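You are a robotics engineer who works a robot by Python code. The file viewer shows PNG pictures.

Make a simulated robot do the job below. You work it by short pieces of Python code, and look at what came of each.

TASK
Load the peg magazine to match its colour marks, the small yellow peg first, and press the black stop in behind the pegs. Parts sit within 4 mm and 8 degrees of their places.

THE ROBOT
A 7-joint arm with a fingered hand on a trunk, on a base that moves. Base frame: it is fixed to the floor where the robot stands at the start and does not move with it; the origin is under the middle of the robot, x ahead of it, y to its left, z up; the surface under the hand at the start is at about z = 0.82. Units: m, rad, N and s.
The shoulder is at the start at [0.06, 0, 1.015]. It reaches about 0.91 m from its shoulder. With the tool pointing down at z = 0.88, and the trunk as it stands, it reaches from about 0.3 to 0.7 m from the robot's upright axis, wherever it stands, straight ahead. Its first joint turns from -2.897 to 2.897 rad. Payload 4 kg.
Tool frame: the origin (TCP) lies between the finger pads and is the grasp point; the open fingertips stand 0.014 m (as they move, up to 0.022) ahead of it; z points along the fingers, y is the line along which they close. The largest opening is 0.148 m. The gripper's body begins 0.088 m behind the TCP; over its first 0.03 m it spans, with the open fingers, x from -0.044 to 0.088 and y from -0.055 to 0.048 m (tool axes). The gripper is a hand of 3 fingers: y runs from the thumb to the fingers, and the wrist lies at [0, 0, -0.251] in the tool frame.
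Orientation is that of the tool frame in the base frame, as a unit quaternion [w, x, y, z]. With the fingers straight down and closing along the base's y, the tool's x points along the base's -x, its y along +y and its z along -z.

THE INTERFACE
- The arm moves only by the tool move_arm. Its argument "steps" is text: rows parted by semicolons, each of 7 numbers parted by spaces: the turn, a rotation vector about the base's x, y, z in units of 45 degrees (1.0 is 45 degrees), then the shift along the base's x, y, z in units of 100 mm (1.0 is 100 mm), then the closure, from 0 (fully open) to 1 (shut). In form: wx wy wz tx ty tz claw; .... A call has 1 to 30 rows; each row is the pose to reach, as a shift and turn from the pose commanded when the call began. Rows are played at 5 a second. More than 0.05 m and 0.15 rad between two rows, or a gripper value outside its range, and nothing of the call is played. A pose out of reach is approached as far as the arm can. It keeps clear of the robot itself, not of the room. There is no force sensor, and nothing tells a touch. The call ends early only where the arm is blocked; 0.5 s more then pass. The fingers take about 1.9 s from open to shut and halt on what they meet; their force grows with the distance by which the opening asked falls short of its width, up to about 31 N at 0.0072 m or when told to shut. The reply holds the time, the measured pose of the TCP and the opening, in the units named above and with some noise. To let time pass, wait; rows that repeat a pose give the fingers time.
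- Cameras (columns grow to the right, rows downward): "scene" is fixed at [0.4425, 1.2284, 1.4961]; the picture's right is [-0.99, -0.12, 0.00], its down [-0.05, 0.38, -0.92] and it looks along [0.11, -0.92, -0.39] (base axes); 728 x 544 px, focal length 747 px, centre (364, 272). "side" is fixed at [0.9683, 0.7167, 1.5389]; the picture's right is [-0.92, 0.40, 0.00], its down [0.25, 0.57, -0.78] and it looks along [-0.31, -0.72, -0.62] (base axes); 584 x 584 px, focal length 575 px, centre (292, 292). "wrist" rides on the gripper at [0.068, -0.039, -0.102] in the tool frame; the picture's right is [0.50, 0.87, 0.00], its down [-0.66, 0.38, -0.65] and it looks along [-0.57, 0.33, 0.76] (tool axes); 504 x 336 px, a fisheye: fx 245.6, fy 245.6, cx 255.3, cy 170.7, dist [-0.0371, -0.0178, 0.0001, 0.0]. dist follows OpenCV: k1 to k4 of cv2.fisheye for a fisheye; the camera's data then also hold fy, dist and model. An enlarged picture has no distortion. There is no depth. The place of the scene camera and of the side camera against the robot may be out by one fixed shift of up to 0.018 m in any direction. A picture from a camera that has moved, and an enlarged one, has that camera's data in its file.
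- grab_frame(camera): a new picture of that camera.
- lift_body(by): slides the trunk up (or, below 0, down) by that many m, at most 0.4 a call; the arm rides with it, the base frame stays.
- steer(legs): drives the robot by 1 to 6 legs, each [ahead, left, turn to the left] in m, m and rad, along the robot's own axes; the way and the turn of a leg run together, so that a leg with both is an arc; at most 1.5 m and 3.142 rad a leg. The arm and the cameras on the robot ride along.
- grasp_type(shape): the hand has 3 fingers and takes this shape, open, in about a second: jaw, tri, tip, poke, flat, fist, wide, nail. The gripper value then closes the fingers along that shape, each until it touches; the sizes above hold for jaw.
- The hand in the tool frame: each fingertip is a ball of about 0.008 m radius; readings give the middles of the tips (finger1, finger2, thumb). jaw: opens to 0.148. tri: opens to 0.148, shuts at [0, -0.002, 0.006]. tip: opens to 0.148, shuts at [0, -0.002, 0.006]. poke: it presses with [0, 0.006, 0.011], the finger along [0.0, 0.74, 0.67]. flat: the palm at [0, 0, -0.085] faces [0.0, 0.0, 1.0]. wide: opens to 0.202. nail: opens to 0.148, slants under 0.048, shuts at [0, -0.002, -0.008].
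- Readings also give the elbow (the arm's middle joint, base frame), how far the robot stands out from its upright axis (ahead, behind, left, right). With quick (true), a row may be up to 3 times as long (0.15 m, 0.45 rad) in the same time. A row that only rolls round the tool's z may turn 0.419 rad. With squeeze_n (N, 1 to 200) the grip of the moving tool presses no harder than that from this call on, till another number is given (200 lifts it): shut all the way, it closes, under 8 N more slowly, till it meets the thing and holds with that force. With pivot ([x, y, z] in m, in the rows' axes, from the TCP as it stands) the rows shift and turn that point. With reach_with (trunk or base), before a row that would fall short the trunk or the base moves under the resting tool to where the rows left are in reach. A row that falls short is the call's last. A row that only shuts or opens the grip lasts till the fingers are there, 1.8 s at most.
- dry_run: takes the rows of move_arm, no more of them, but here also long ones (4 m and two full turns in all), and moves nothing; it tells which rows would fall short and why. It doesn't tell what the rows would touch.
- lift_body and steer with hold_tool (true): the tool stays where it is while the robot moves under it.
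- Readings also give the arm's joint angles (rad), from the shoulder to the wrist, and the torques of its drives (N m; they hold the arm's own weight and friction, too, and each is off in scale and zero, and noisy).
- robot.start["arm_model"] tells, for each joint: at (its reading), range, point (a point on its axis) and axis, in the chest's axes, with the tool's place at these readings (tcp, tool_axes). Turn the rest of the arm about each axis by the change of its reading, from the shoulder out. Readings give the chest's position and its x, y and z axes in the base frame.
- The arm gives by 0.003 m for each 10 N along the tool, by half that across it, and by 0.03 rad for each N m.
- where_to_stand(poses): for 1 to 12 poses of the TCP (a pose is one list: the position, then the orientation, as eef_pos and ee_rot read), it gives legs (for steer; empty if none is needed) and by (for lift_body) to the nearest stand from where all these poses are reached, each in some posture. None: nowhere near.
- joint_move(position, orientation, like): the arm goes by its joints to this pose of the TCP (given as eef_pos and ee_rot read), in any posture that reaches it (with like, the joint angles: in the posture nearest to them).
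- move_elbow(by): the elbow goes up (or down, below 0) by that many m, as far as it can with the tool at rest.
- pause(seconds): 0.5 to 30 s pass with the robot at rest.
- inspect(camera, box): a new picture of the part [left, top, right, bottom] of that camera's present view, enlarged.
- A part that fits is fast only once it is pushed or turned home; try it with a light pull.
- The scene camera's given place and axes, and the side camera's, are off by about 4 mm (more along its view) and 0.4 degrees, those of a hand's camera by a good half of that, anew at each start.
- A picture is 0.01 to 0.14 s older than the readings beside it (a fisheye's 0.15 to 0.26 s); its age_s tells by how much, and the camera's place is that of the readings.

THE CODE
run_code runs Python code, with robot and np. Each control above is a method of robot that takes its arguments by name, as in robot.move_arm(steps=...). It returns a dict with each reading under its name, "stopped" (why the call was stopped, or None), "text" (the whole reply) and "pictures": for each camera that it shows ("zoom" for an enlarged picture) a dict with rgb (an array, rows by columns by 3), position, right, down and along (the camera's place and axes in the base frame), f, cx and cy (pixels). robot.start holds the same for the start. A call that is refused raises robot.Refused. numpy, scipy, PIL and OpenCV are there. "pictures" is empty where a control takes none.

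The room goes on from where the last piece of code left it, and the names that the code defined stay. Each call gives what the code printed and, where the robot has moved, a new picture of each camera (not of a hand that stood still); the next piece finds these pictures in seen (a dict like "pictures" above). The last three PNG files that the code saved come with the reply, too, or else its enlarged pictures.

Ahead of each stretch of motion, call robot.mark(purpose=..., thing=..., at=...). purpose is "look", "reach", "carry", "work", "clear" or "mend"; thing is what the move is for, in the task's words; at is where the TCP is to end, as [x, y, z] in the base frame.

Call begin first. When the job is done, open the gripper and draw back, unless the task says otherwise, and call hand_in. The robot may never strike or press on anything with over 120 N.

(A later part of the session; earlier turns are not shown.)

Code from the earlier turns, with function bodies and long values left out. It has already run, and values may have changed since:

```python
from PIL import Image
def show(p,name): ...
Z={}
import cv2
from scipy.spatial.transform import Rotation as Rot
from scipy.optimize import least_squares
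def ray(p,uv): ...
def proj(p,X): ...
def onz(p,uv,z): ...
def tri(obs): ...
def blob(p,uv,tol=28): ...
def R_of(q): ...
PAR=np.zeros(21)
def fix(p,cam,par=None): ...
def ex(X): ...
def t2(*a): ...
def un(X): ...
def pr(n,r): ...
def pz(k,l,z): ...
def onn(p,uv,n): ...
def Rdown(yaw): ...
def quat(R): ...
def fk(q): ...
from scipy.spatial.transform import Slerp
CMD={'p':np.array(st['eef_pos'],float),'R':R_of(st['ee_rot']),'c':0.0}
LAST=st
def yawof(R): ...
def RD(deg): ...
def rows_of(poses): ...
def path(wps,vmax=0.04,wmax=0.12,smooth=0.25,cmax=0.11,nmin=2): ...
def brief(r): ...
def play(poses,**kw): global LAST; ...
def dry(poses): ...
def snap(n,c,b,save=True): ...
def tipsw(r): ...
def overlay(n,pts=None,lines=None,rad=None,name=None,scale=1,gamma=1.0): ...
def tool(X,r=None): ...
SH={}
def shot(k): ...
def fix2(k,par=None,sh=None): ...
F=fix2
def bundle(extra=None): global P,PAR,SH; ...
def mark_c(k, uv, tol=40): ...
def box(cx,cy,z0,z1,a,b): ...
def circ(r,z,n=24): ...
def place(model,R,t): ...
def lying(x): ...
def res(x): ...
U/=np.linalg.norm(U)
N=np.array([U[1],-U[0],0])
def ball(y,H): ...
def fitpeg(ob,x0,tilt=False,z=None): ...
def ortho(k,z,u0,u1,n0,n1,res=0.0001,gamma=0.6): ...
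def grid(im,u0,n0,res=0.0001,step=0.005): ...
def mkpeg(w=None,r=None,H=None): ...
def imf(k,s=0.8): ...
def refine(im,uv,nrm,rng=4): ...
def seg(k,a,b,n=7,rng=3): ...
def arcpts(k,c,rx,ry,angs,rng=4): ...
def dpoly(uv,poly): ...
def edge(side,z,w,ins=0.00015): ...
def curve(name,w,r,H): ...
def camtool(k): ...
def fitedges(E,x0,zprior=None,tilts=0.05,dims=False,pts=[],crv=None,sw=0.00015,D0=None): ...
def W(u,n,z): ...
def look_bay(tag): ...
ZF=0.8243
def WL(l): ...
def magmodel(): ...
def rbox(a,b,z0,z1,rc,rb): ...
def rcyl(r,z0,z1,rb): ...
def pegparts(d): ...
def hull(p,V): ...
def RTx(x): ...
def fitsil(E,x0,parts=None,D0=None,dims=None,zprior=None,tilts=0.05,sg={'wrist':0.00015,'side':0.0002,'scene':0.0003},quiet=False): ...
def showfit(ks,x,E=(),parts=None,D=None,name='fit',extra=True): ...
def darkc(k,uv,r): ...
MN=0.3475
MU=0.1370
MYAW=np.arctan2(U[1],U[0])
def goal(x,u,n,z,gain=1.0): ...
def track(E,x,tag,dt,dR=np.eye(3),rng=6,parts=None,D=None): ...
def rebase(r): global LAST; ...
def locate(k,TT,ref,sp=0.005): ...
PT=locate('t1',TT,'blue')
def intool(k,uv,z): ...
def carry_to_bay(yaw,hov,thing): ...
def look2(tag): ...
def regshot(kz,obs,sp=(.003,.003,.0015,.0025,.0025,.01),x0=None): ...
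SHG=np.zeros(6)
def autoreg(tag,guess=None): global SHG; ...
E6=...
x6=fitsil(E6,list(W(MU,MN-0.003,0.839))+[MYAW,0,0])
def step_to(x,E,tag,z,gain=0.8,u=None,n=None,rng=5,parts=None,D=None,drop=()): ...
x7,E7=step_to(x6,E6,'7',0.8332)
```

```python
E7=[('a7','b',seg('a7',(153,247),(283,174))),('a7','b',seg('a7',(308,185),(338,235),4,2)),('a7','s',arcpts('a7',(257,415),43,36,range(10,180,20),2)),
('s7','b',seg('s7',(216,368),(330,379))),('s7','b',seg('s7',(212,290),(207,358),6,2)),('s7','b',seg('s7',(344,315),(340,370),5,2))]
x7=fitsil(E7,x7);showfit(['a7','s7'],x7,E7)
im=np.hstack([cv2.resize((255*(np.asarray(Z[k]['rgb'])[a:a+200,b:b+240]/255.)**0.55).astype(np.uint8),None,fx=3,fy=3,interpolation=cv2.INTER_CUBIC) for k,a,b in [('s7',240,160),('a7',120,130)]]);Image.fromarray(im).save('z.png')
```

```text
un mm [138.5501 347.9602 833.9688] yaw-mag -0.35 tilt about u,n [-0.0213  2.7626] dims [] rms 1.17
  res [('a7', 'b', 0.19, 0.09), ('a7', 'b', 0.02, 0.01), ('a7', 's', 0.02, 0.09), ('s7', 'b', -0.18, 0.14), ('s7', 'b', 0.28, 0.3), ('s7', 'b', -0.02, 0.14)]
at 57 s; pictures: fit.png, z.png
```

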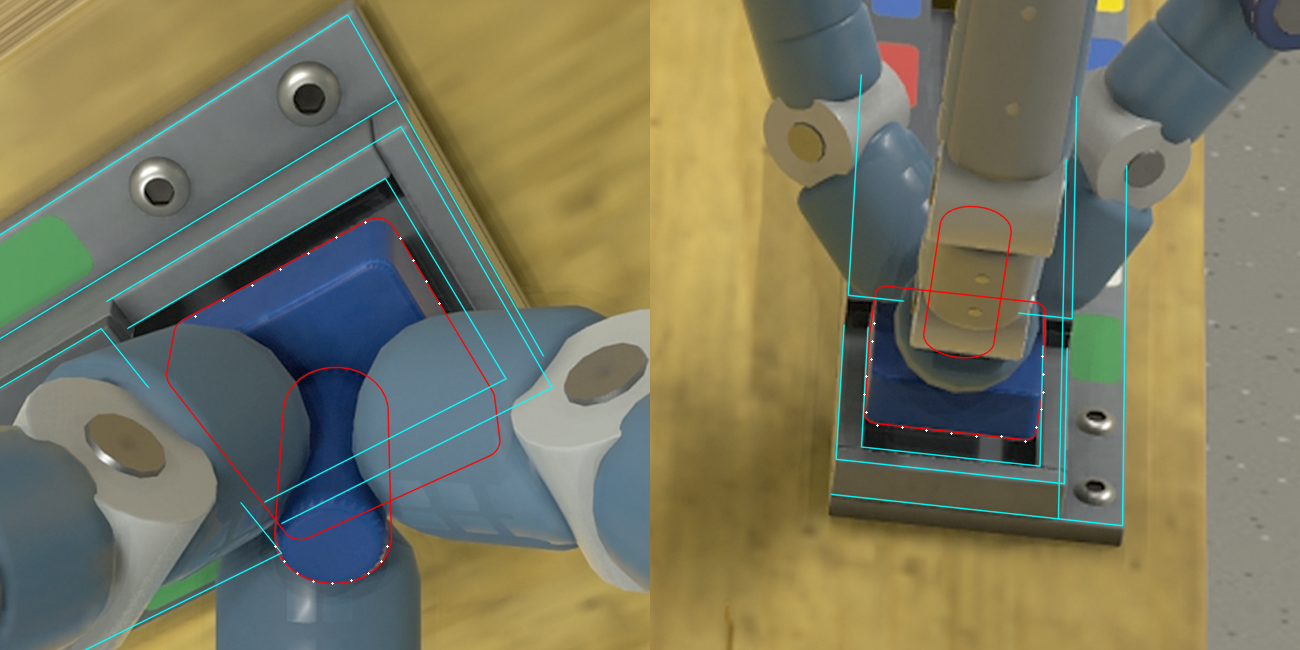

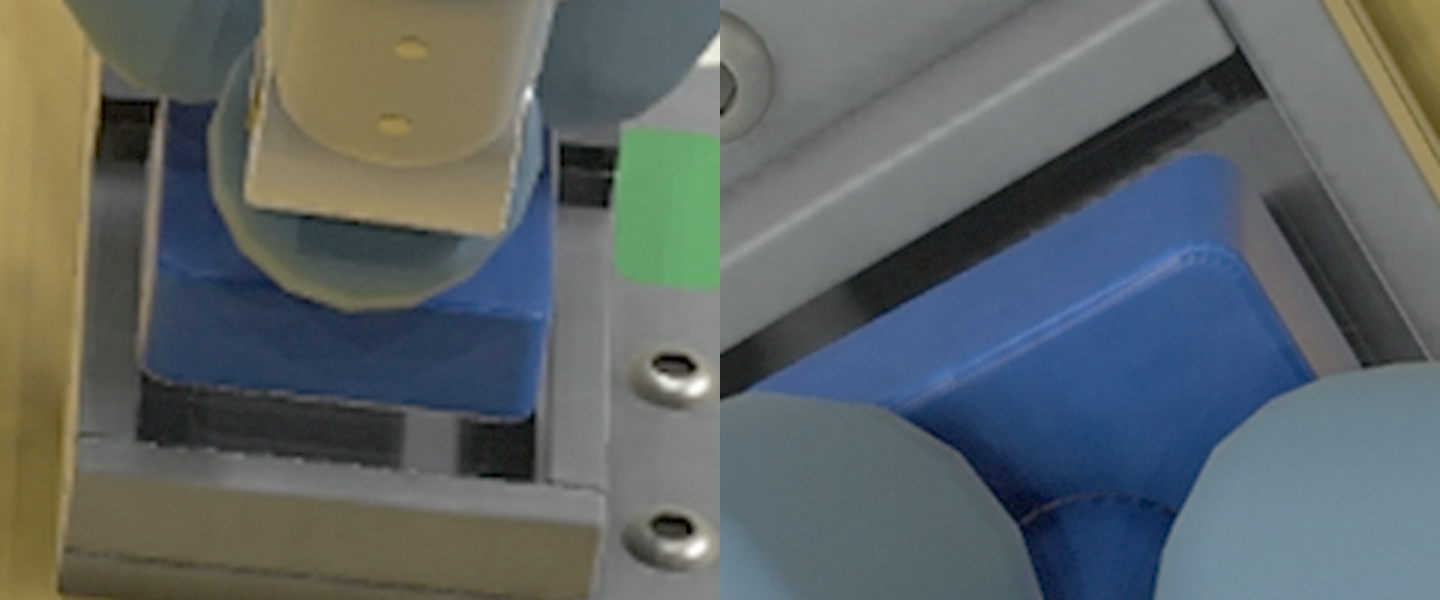

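```python
MN=0.3474
def insert(x,tag,z=0.8283,gain=0.7,u=None,n=None):
    u=MU if u is None else u;n=MN if n is None else n
    pg,Rg=goal(x,u,n,z,gain);print('move mm',(un(pg)-un(CMD['p']))*1000)
    p0=CMD['p'].copy();sl=Slerp([0,1],Rot.from_matrix([CMD['R'],Rg]));pp=[]
    for f,g_ in [(0.5,0.05),(1,0.15),(1,0.33),(1,0.55),(1,0.8),(1,1),(1,1)]:
        p=p0+(pg-p0)*f;p[2]=p0[2]+(pg[2]-p0[2])*g_;pp.append((p,sl(f).as_matrix(),1))
    play(pp);look2(tag);zoom2(tag)
def zoom2(tag):
    im=np.hstack([cv2.resize((255*(np.asarray(Z[k]['rgb'])[a:a+200,b:b+240]/255.)**0.55).astype(np.uint8),None,fx=3,fy=3,interpolation=cv2.INTER_CUBIC) for k,a,b in [('s'+tag,240,160),('a'+tag,120,130)]]);Image.fromarray(im).save('z.png')
insert(x7,'8')
```

```text
move mm [-0.6804 -0.5533 -5.6465]
t 58.1 stopped None pos [ 0.3644 -0.077   0.8542] un [0.1352 0.3471 0.8542] err mm [-2.097  -0.5311  0.2644] yaw -4.71 z [-0.0045 -0.0395 -0.9992] w 0.0074
 tips [[0.0108, 0.0058, 0.0059], [-0.0091, 0.0042, 0.0059], [-0.0001, -0.0105, 0.0054]] 
 q [0.642, 0.962, -0.719, 1.578, 0.789, 0.869, -2.15] tau [0.06, -17.91, -3.48, -4.09, 0.0, 0.02, -0.02] chest [0.3782, 0.478, 1.1146] robot [0.3759, 0.4787, -0.573]
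at 58 s; pictures: scene, wrist, side, a8.png, s8.png, z.png
```

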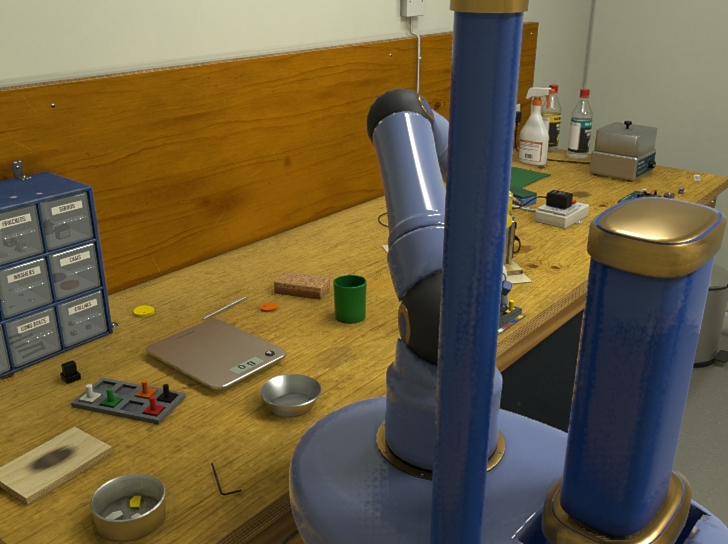

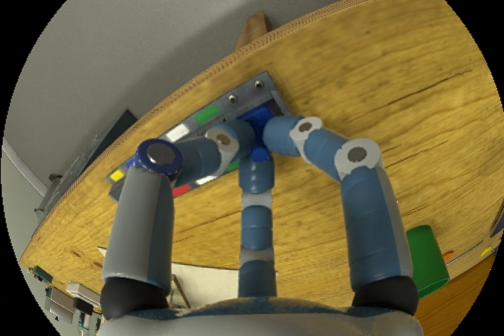

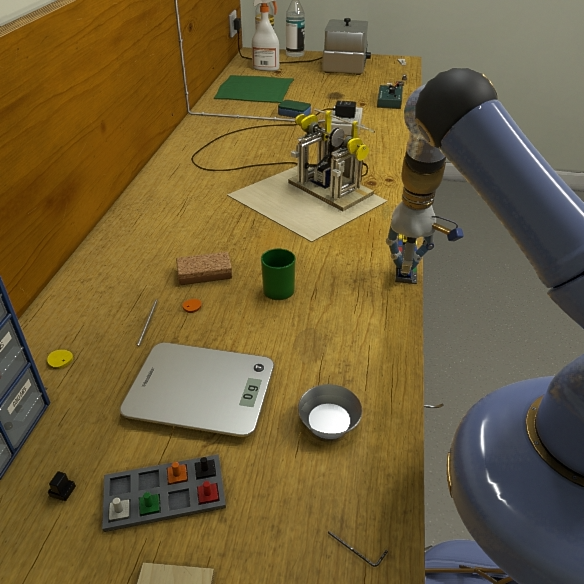

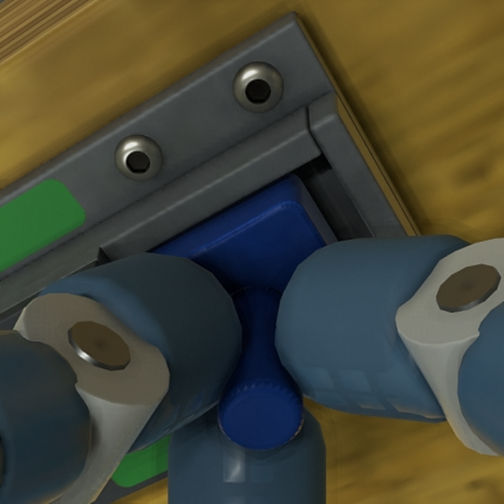

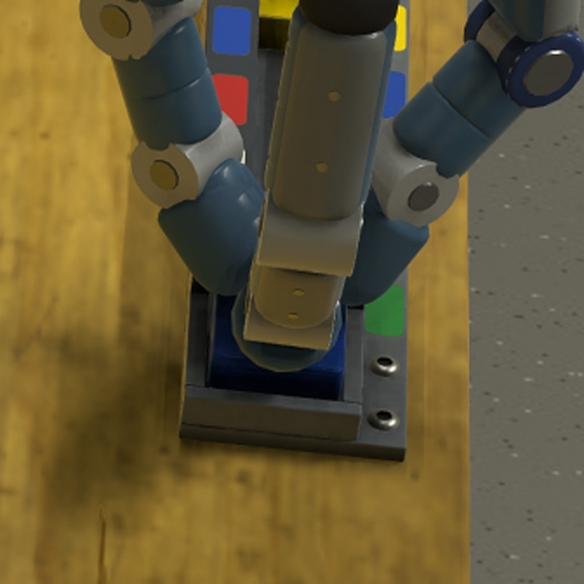

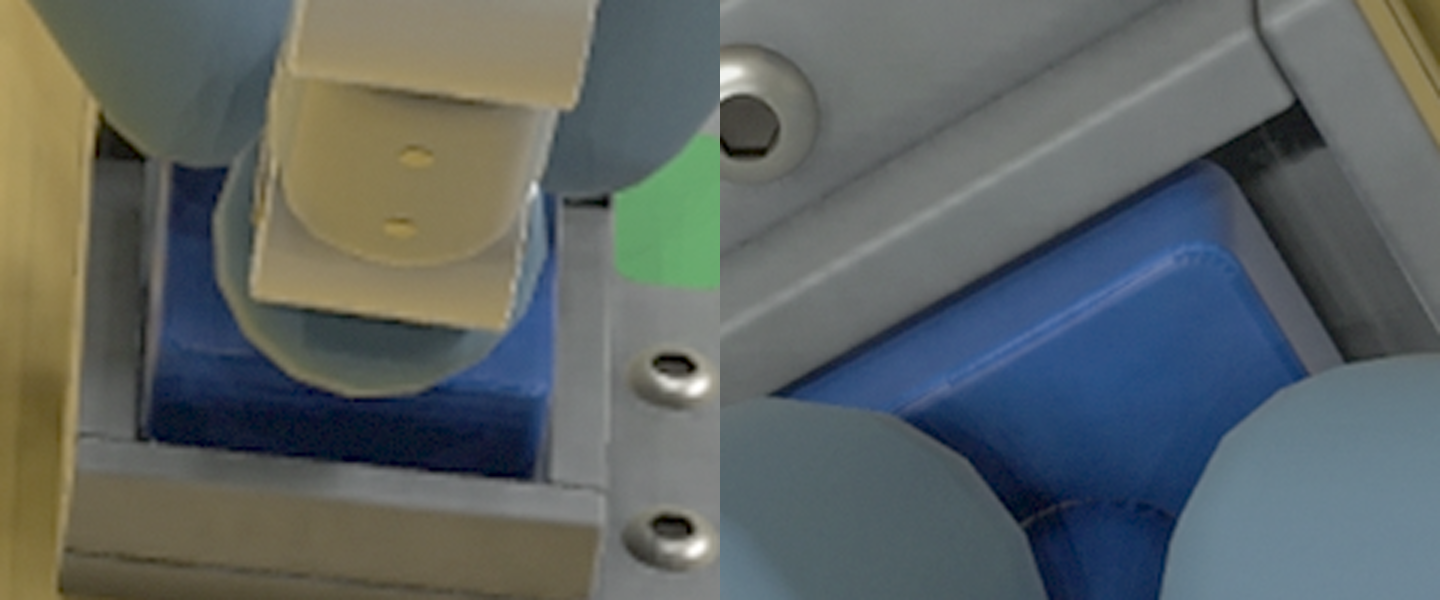

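```python
def start_slide(dz,thing,uend,tag):
    robot.mark(purpose='work',thing=thing,at=list(W(uend,MN,0.851)))
    p0=CMD['p'].copy();Rg=CMD['R']
    play([(p0+W(-du,0,-d*dz),Rg,1) for du,d in ((0,0.4),(0.0002,0.85),(0.001,1),(0.003,1),(0.0055,1),(0.008,1),(0.011,1),(0.014,1))]);look2(tag)
start_slide(0.0042,'blue peg',0.033,'9')
```

```text
t 60.0 stopped None pos [ 0.3575 -0.089   0.8501] un [0.1214 0.3479 0.8501] err mm [-1.3286 -0.818   0.3644] yaw -4.70 z [-0.0015 -0.0368 -0.9993] w 0.0074
 tips [[0.0106, 0.0062, 0.0044], [-0.0091, 0.005, 0.0063], [-0.0001, -0.0105, 0.0054]] 
 q [0.674, 0.995, -0.712, 1.513, 0.782, 0.894, -2.136] tau [0.21, -16.6, -3.08, -3.81, -0.04, -0.16, 0.03] chest [0.3782, 0.4782, 1.1146] robot [0.3759, 0.4787, -0.573]
at 60 s; pictures: scene, wrist, side, a9.png, s9.png
```

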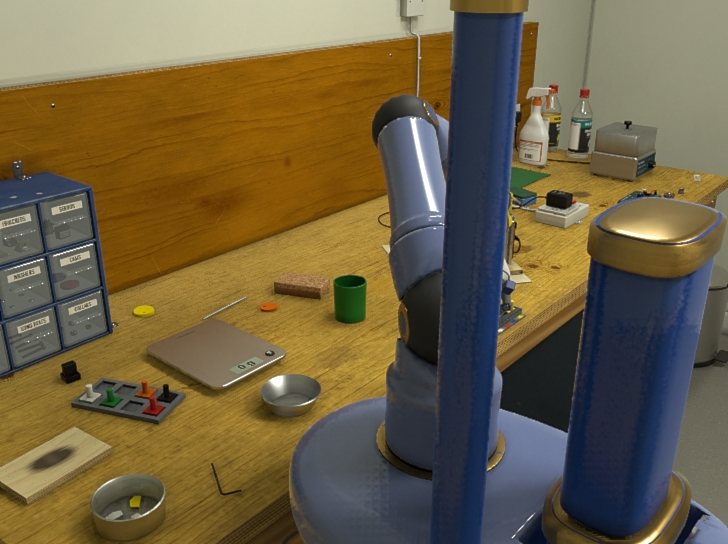

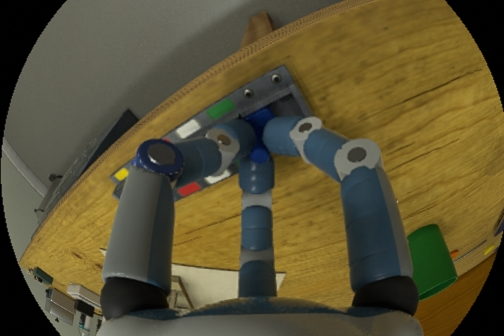

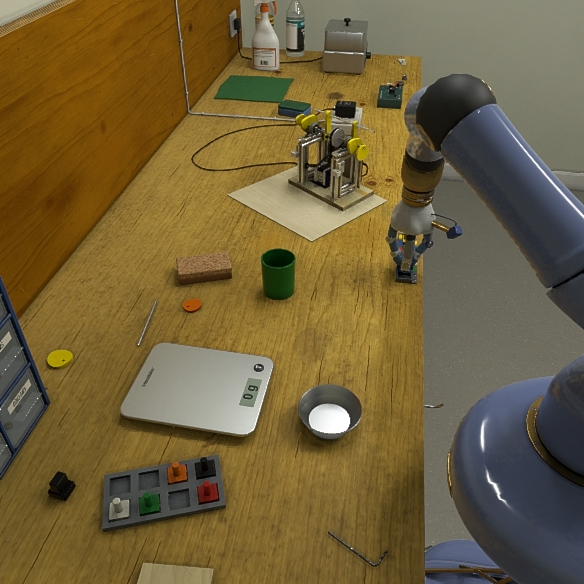

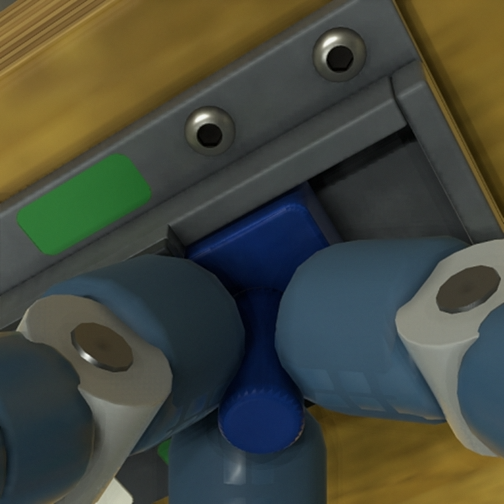

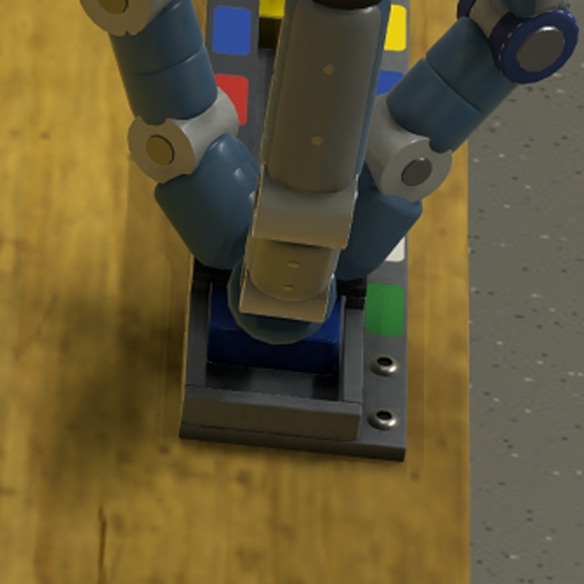

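```python
def slide(du,dz,dn,tag):
    p0=CMD['p'].copy();Rg=CMD['R'];a=min(0.012,du*0.3)
    pp=path([(p0+W(-a,dn,dz),Rg,1,0.007),(p0+W(-du+0.007,dn,dz),Rg,1,0.012),(p0+W(-du,dn,dz),Rg,1,0.004)],smooth=0.2)
    play(pp);snap('a'+tag,'wrist',[180,60,320,200]);snap('s'+tag,'side',[372,215,442,285])
print(un(onz(F('s9'),(275,371),ZF)))
slide(0.0903,0.0006,-0.0003,'10')
```

```text
[0.1362 0.3464 0.8243]
t 62.9 stopped None pos [ 0.308  -0.1645  0.8533] un [0.0311 0.3478 0.8533] err mm [-1.1165 -0.9331  2.9644] yaw -4.70 z [-0.0015 -0.0368 -0.9993] w 0.0067
 tips [[0.0107, 0.0067, 0.0055], [-0.0091, 0.005, 0.0063], [-0.0001, -0.0105, 0.0054]] 
 q [0.88, 1.206, -0.712, 1.009, 0.752, 1.115, -2.03] tau [0.11, -21.19, -3.45, -4.63, 0.03, -0.46, -0.02] chest [0.3789, 0.4781, 1.1157] robot [0.3759, 0.4787, -0.573]
at 63 s; pictures: scene, wrist, side, a10.png, s10.png
```

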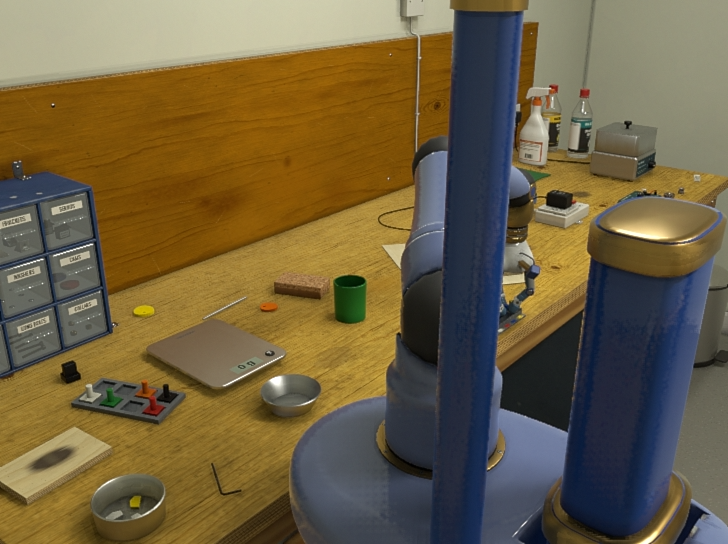

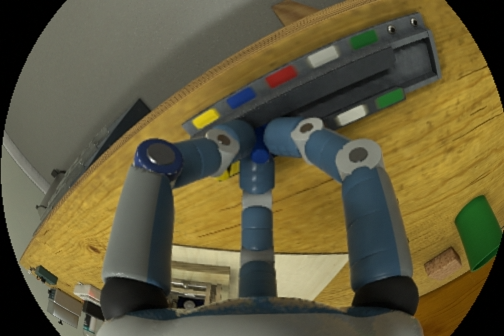

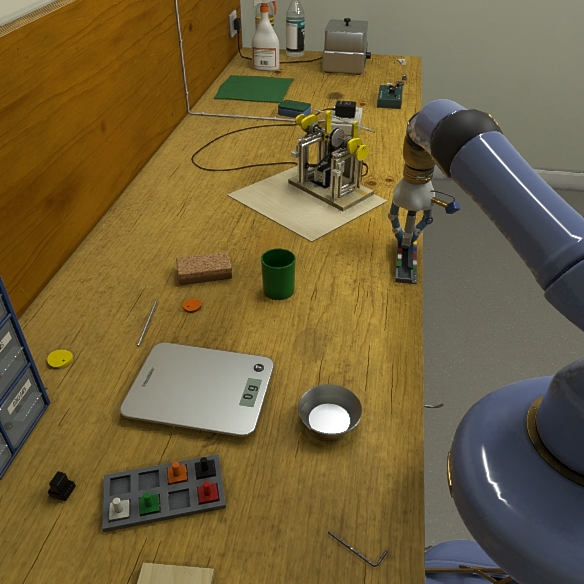

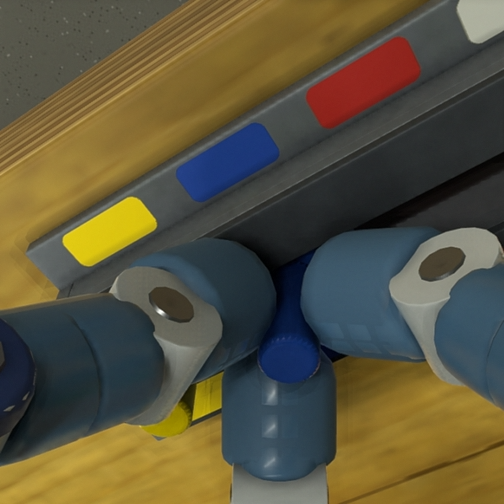

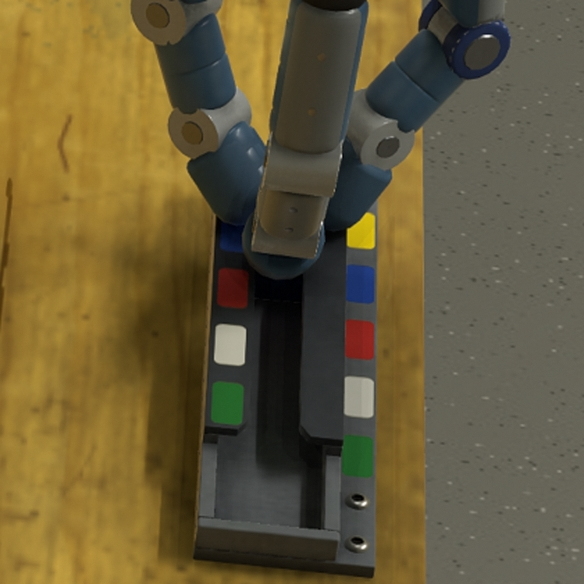

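```python
ub=un(onz(F('s10'),(278,302),ZF));print('rear edge',ub,'stem',un(onz(F('a10'),(289,358),0.854)),un(onz(F('a10'),(167,415),0.854)))
def release_and_go(thing,nxt,hov,yaw,c=0.78,Rn=None):
    p0=CMD['p'].copy();Rg=CMD['R']
    robot.mark(purpose='clear',thing=thing,at=list(p0+[0,0,0.03]))
    play([(p0,Rg,c),(p0+[0,0,0.002],Rg,c),(p0+[0,0,0.01],Rg,c),(p0+[0,0,0.022],Rg,c),(p0+W(0.004,0.002,0.034),Rg,c)])
    robot.mark(purpose='reach',thing=nxt,at=list(hov-[0,0,0.034]))
    pp=path([(W(0.25,0.40,0.905),RD(0),c),(W(0.55,0.54,0.91),RD(0.7*yaw),c),(hov+[0,0,0.015],RD(yaw),c),(hov,RD(yaw),c,0.012)],vmax=0.047,smooth=0.22);pp.append(pp[-1])
    return play(pp)
GOFF=np.array([0.9286,0.2483,0])-np.array([*PT['blue'][:2],0])
if abs(ub[0]-0.0457)<0.003:
    hr=PT['red']+GOFF;hr[2]=0.885
    release_and_go('blue peg','red peg',hr,18.9)
    snap('t4','wrist',[170,40,345,215]);snap('ms','side',[372,215,442,285])
```

```text
rear edge [0.0455 0.3465 0.8243] stem [0.032  0.3469 0.854 ] [0.0074 0.3471 0.854 ]
t 65.3 stopped None pos [ 0.3122 -0.1637  0.8849] un [0.034  0.3509 0.8849] err mm [-0.7808 -2.3842  0.5644] yaw -4.71 z [-0.0043 -0.0366 -0.9993] w 0.0317
 tips [[0.0201, 0.0113, 0.0064], [-0.0213, 0.012, 0.0063], [-0.0006, -0.0244, 0.0061]] 
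 q [0.853, 1.152, -0.75, 1.028, 0.752, 1.166, -2.028] tau [0.17, -20.17, -3.2, -4.93, -0.08, 0.14, 0.06] chest [0.3781, 0.4784, 1.1146] robot [0.3759, 0.4787, -0.573]
t 69.4 stopped None pos [0.8874 0.2556 0.8846] un [0.6999 0.6024 0.8846] err mm [-1.9242  0.4309 -0.4   ] yaw 18.96 z [ 0.  0. -1.] w 0.0317
 tips [[0.0201, 0.0113, 0.0064], [-0.0213, 0.012, 0.0063], [-0.0006, -0.0244, 0.0061]] 
 q [-0.668, 0.843, -0.703, 1.667, 0.672, 0.888, -1.213] tau [0.53, -16.96, -2.87, -4.13, 0.06, 0.04, -0.02] chest [0.3778, 0.4786, 1.1161] robot [0.3759, 0.4787, -0.573]
at 69 s; pictures: scene, wrist, side, t4.png, ms.png
```

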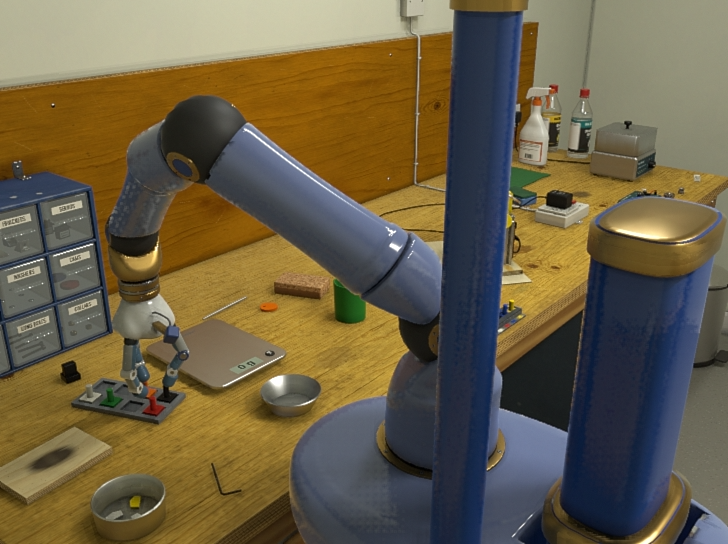

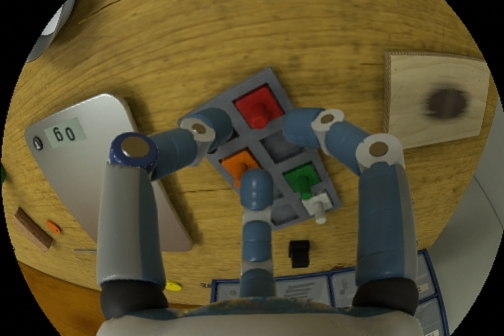

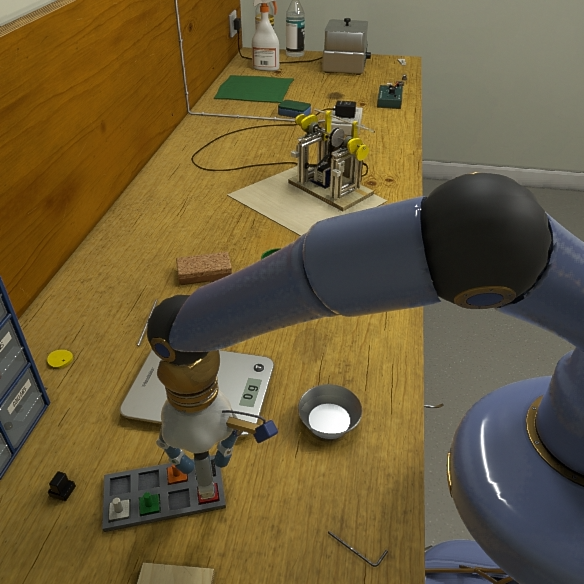

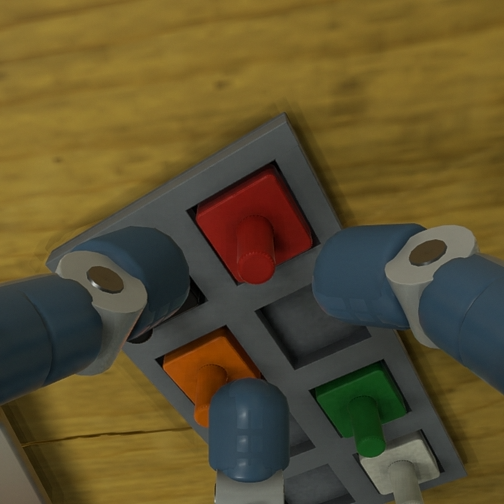

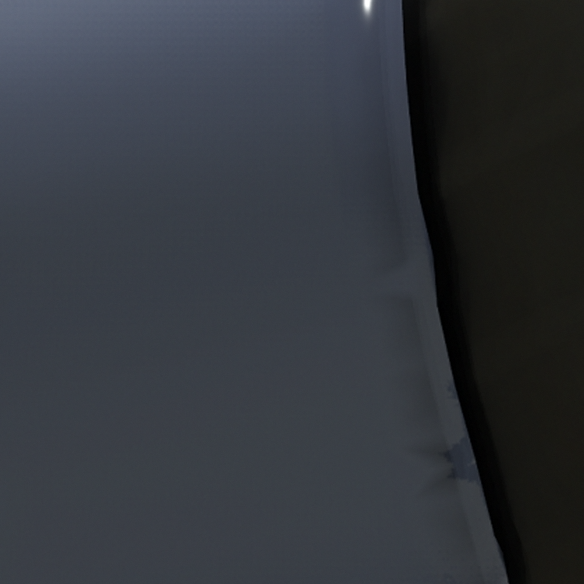

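```python
GC=np.array([-0.0003,0.0008,0])   # where a held stem sits in the tool frame
def descend(k,uv,tag,ztop=0.8503,zt=0.8521):
    tc,Rt=camtool(k);X=onz(F(k),uv,ztop);zm=(tc[2]+LAST['eef_pos'][2])/2
    X=onz(F(k),uv,ztop+tc[2]-zm);d=X-(tc+Rt@GC);d[2]=zt-zm;print('shift mm',d*1000)
    g=CMD['p']+d;R0=CMD['R'];c=CMD['c']
    pp=path([(g+[0,0,0.018],R0,c),(g,R0,c,0.008)],vmax=0.012,smooth=0.15);pp.append(pp[-1])
    play(pp);snap(tag,'wrist',[200,100,315,215]);print(camtool(tag)[0])
descend('t4',(255,266.5),'t5')
```

```text
shift mm [  0.5744   0.7074 -33.6555]
t 70.7 stopped None pos [0.8892 0.2562 0.8521] un [0.7014 0.6036 0.8521] err mm [-0.6985  0.3235  0.7555] yaw 18.96 z [ 0.0012  0.0016 -1.    ] w 0.0317
 tips [[0.0201, 0.0113, 0.0064], [-0.0213, 0.012, 0.0063], [-0.0006, -0.0244, 0.0061]] 
 q [-0.637, 0.902, -0.651, 1.665, 0.707, 0.824, -1.232] tau [0.06, -17.46, -2.93, -3.99, 0.02, 0.03, 0.0] chest [0.3777, 0.4787, 1.1161] robot [0.3759, 0.4787, -0.573]
[0.8895 0.2554 0.851 ]
at 71 s; pictures: scene, wrist, side, t5.png
```

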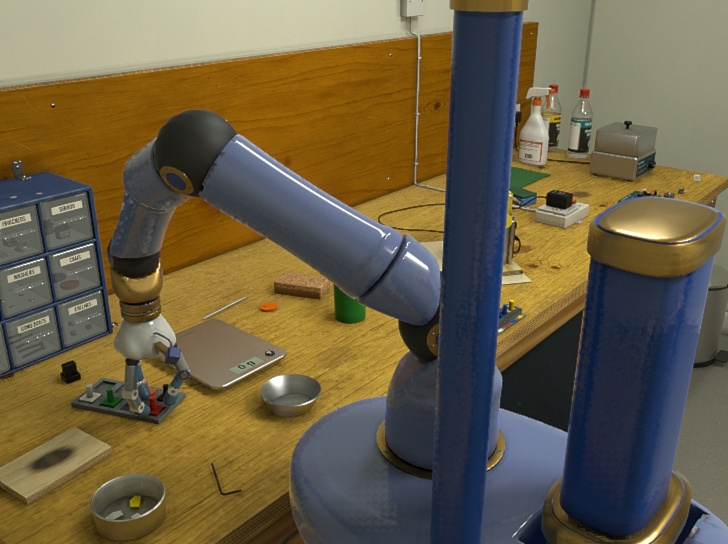

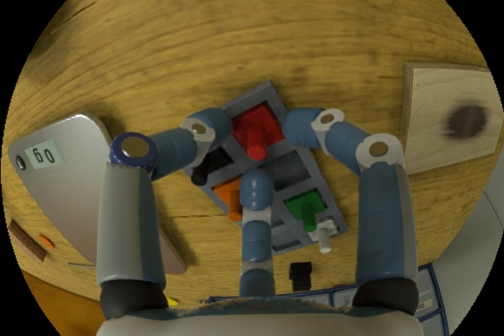

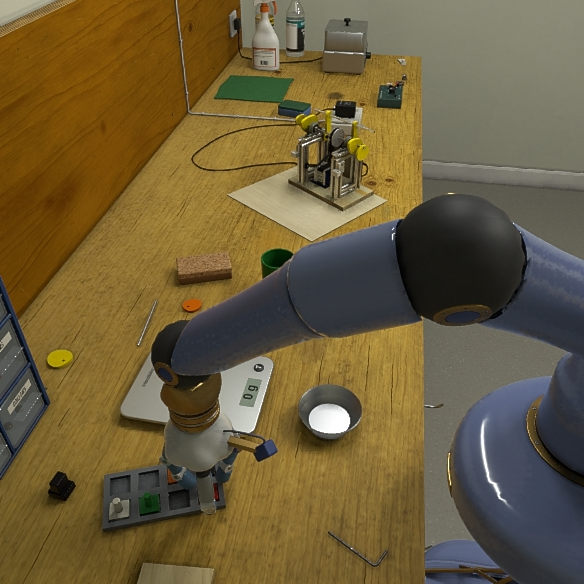

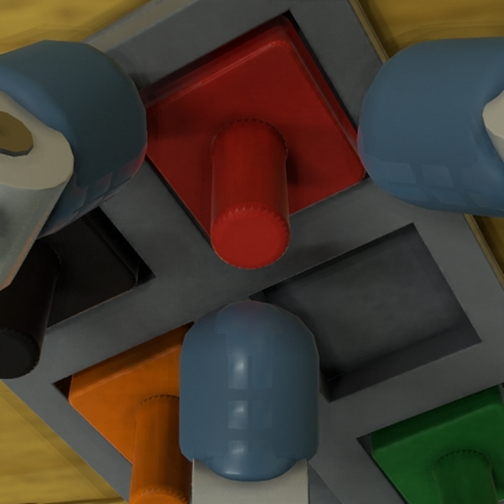

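```python
def grip(k,uv,tag,segs):
    E=[(k,'s',arcpts(k,uv,40,34,range(-10,200,20),2))]+[(k,'b',seg(k,a,b,5,2)) for a,b in segs]
    tc,Rt=camtool(k);x=fitsil(E,list(tc-[0,0,0.03])+[np.radians(80),0,0],tilts=0.001,zprior=(tc[2]-0.030,0.001))
    it=intool(k,uv,0.0002);print('peg yaw',np.degrees(x[3]),'bottom below tcp',tc[2]-x[2],'stem in tool',it)
    d=it-GC;d[2]=0;g=CMD['p']+0.7*(Rt@d);R0=CMD['R']
    play([(g,R0,1.0),(g,R0,1.0),(g,R0,1.0)],squeeze_n=5);snap(tag,'wrist',[205,70,310,175]);return np.degrees(x[3])
yr=grip('t5',(250,235),'t6',[((152,166),(205,235)),((298,212),(356,184))])
```

```text
un mm [700.3721 604.4357 819.4136] yaw-mag 22.32 tilt about u,n [-0.0137 -0.0307] dims [] rms 0.78
  res [('t5', 's', 0.1, 0.08), ('t5', 'b', -0.12, 0.05), ('t5', 'b', -0.01, 0.02)]
peg yaw 79.1097858117067 bottom below tcp 0.0315470403993785 stem in tool [ 0.0013 -0.0012  0.0002]
t 71.8 stopped None pos [0.887  0.2552 0.8518] un [0.6994 0.6023 0.8518] err mm [-1.2404 -1.2755  0.457 ] yaw 18.96 z [ 0.0012  0.0016 -1.    ] w 0.0034
 tips [[0.0109, 0.0067, 0.0065], [-0.0124, 0.007, 0.0048], [-0.001, -0.0094, 0.007]] 
 q [-0.637, 0.895, -0.651, 1.674, 0.707, 0.819, -1.237] tau [-0.23, -16.69, -2.94, -4.33, -0.04, 0.17, 0.04] chest [0.3777, 0.4787, 1.1161] robot [0.3759, 0.4787, -0.573]
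at 72 s; pictures: scene, wrist, side, t6.png
```

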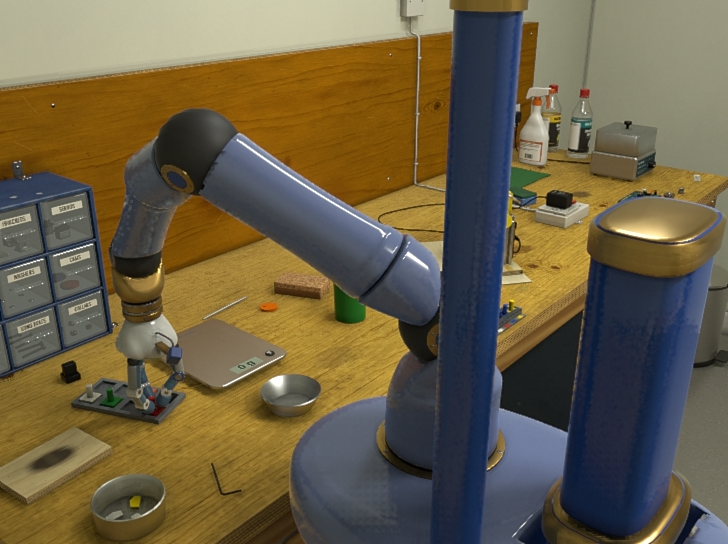

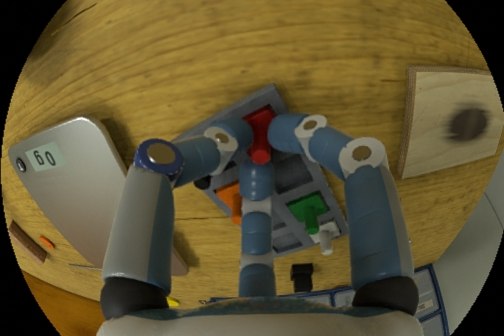

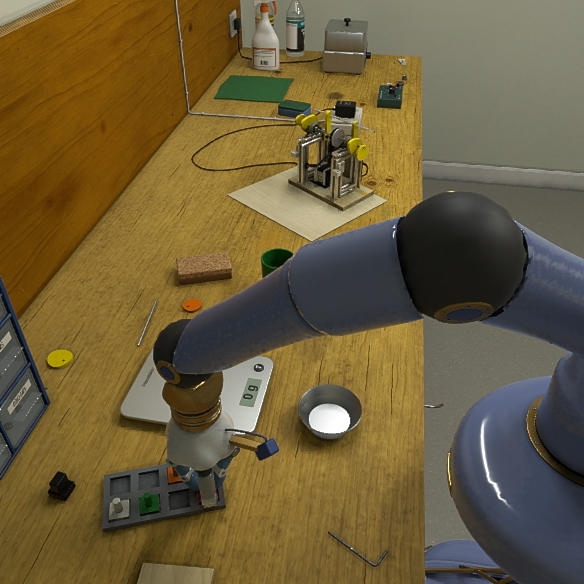

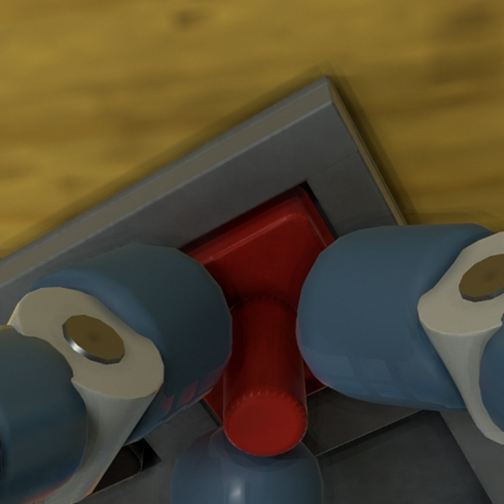

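```python
r=robot.pause(seconds=0.6);LAST=r;brief(r)
snap('t7','wrist',[205,70,310,175]);snap('tc7','scene',[115,370,185,430])
```

```text
t 72.4 stopped None pos [0.887  0.2552 0.8517] un [0.6994 0.6023 0.8517] err mm [-1.2404 -1.2755  0.357 ] yaw 18.96 z [ 0.0012  0.0016 -1.    ] w 0.0033
 tips [[0.0098, 0.0059, 0.007], [-0.0111, 0.0067, 0.0058], [0.0004, -0.0085, 0.0061]] 
 q [-0.637, 0.895, -0.651, 1.674, 0.707, 0.819, -1.237] tau [0.02, -16.8, -2.96, -4.22, -0.05, 0.09, 0.01] chest [0.3777, 0.4787, 1.1161] robot [0.3759, 0.4787, -0.573]
at 72 s; pictures: scene, wrist, side, t7.png, tc7.png
```

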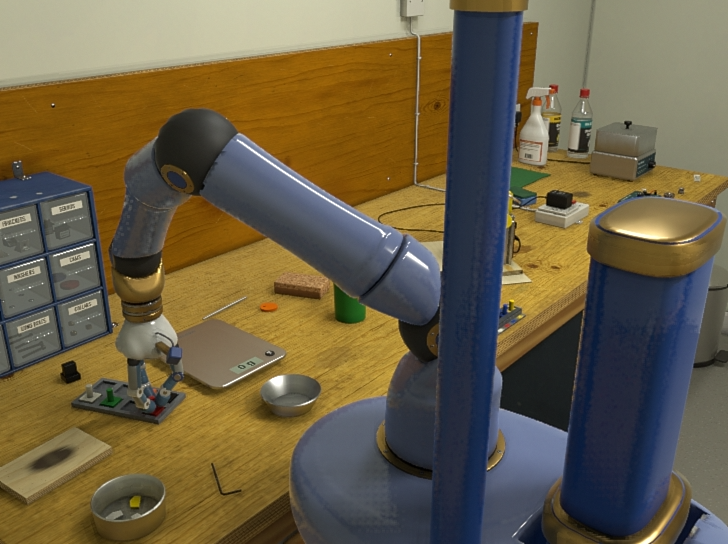

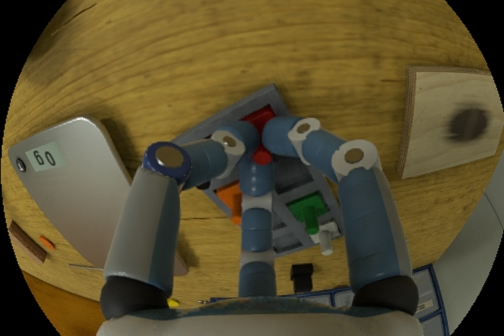

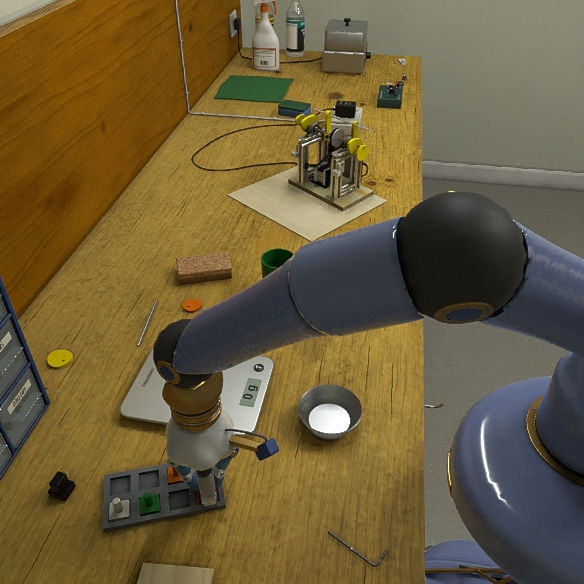

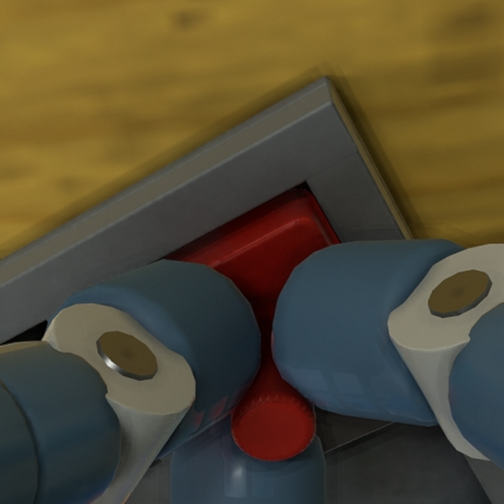

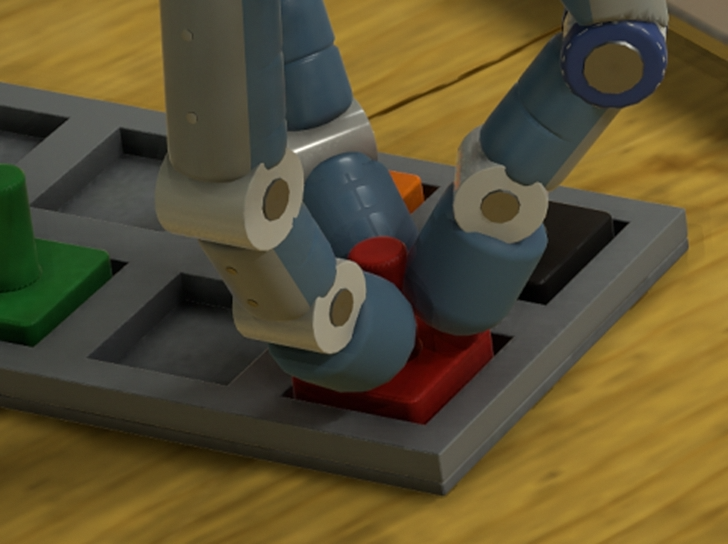

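```python
robot.mark(purpose='mend',thing='red peg',at=list(CMD['p']))
R0=CMD['R'];g=CMD['p']+R0@[-0.0007,0.0013,0]
r=play([(CMD['p'],R0,0.86),(g,R0,0.86),(g,R0,0.86)])
snap('t8','wrist',[205,70,310,175]);snap('tc8','scene',[115,370,185,430])
```

```text
t 73.9 stopped None pos [0.8899 0.2548 0.8519] un [0.7006 0.605  0.8519] err mm [ 0.2029 -1.4344  0.557 ] yaw 18.96 z [ 0.0012  0.0016 -1.    ] w 0.0192
 tips [[0.0165, 0.0085, 0.0063], [-0.0159, 0.0089, 0.0059], [-0.0002, -0.0183, 0.0065]] 
 q [-0.637, 0.899, -0.651, 1.669, 0.705, 0.82, -1.234] tau [0.02, -17.05, -2.89, -4.09, -0.02, 0.05, -0.01] chest [0.3777, 0.4787, 1.1161] robot [0.3759, 0.4787, -0.573]
at 74 s; pictures: scene, wrist, side, t8.png, tc8.png
```

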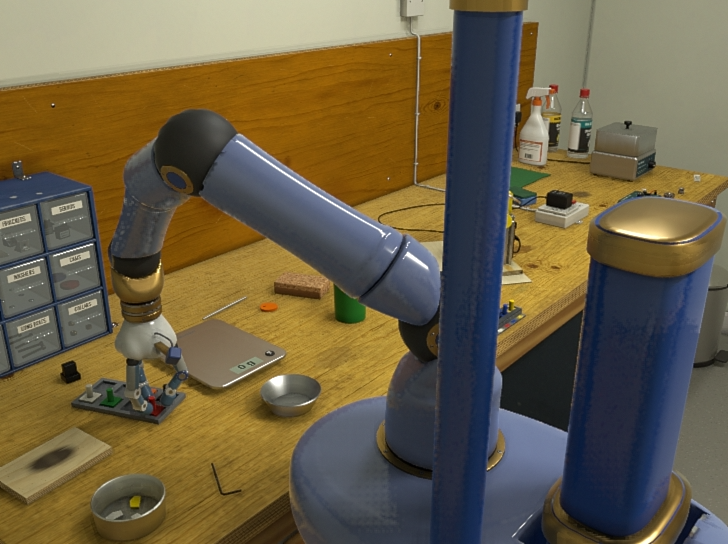

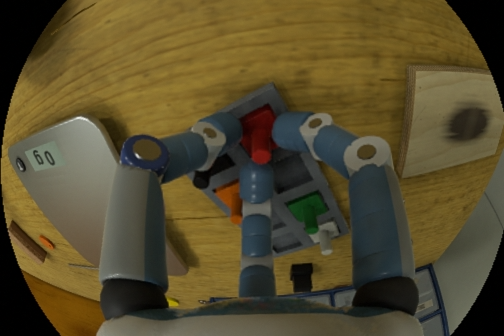

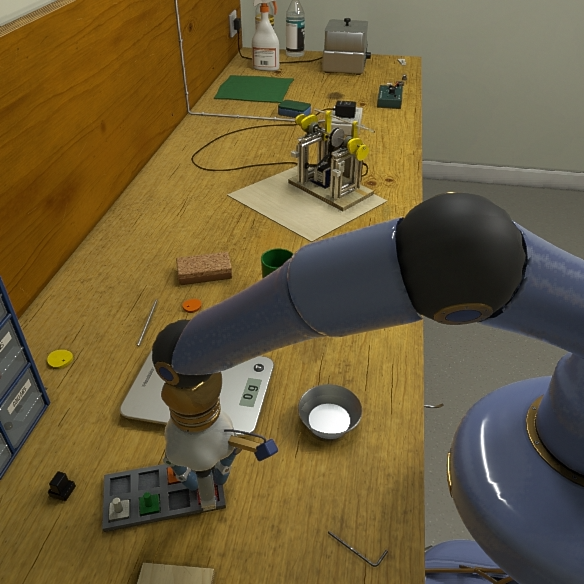

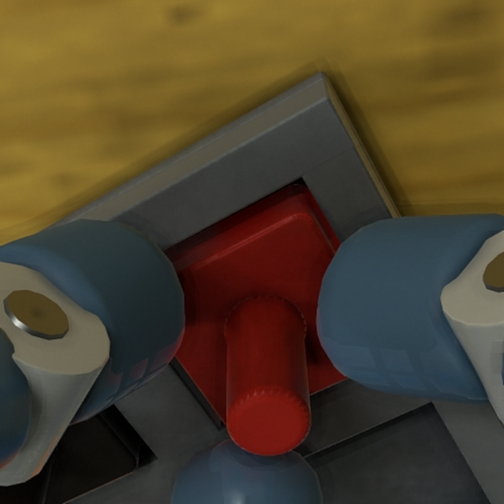

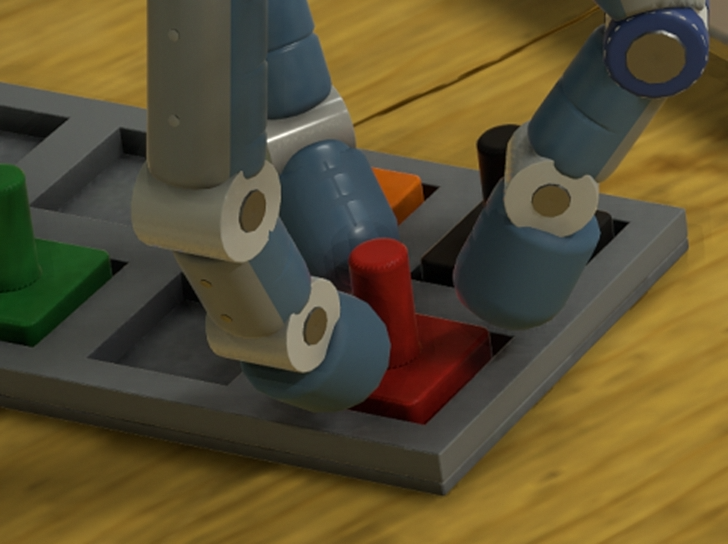

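```python
it=intool('t8',(268.5,421),0.0002);print(it,intool('t6',(266,422),0.0002),intool('t3',(259,414),0.0002),intool('t2',(264,248),0.0002))
GC=np.array([0.0001,0.0001,0])
d=it-GC;d[2]=0;g=CMD['p']+R0@d
robot.mark(purpose='reach',thing='red peg',at=list(g))
r=play([(g,R0,0.86),(g,R0,0.86),(g,R0,1.0),(g,R0,1.0),(g,R0,1.0),(g,R0,1.0)],squeeze_n=5)
snap('t9','wrist',[205,70,310,175]);snap('tc9','scene',[115,370,185,430])
```

```text
[0.0001 0.0022 0.0002] [-0.0002  0.002   0.0002] [0.0004 0.0007 0.0002] [0.0004 0.0014 0.0002]
t 75.9 stopped None pos [0.8903 0.256  0.8514] un [0.7018 0.6046 0.8514] err mm [-1.3755 -0.9164  0.057 ] yaw 18.96 z [ 0.0012  0.0016 -1.    ] w 0.0044
 tips [[0.0093, 0.0062, 0.0064], [-0.0101, 0.0055, 0.0057], [-0.0002, -0.0102, 0.0058]] 
 q [-0.637, 0.902, -0.649, 1.662, 0.705, 0.824, -1.23] tau [-0.21, -17.08, -2.91, -4.33, 0.0, 0.07, 0.01] chest [0.3777, 0.4787, 1.1161] robot [0.3759, 0.4787, -0.573]
at 76 s; pictures: scene, wrist, side, t9.png, tc9.png
```

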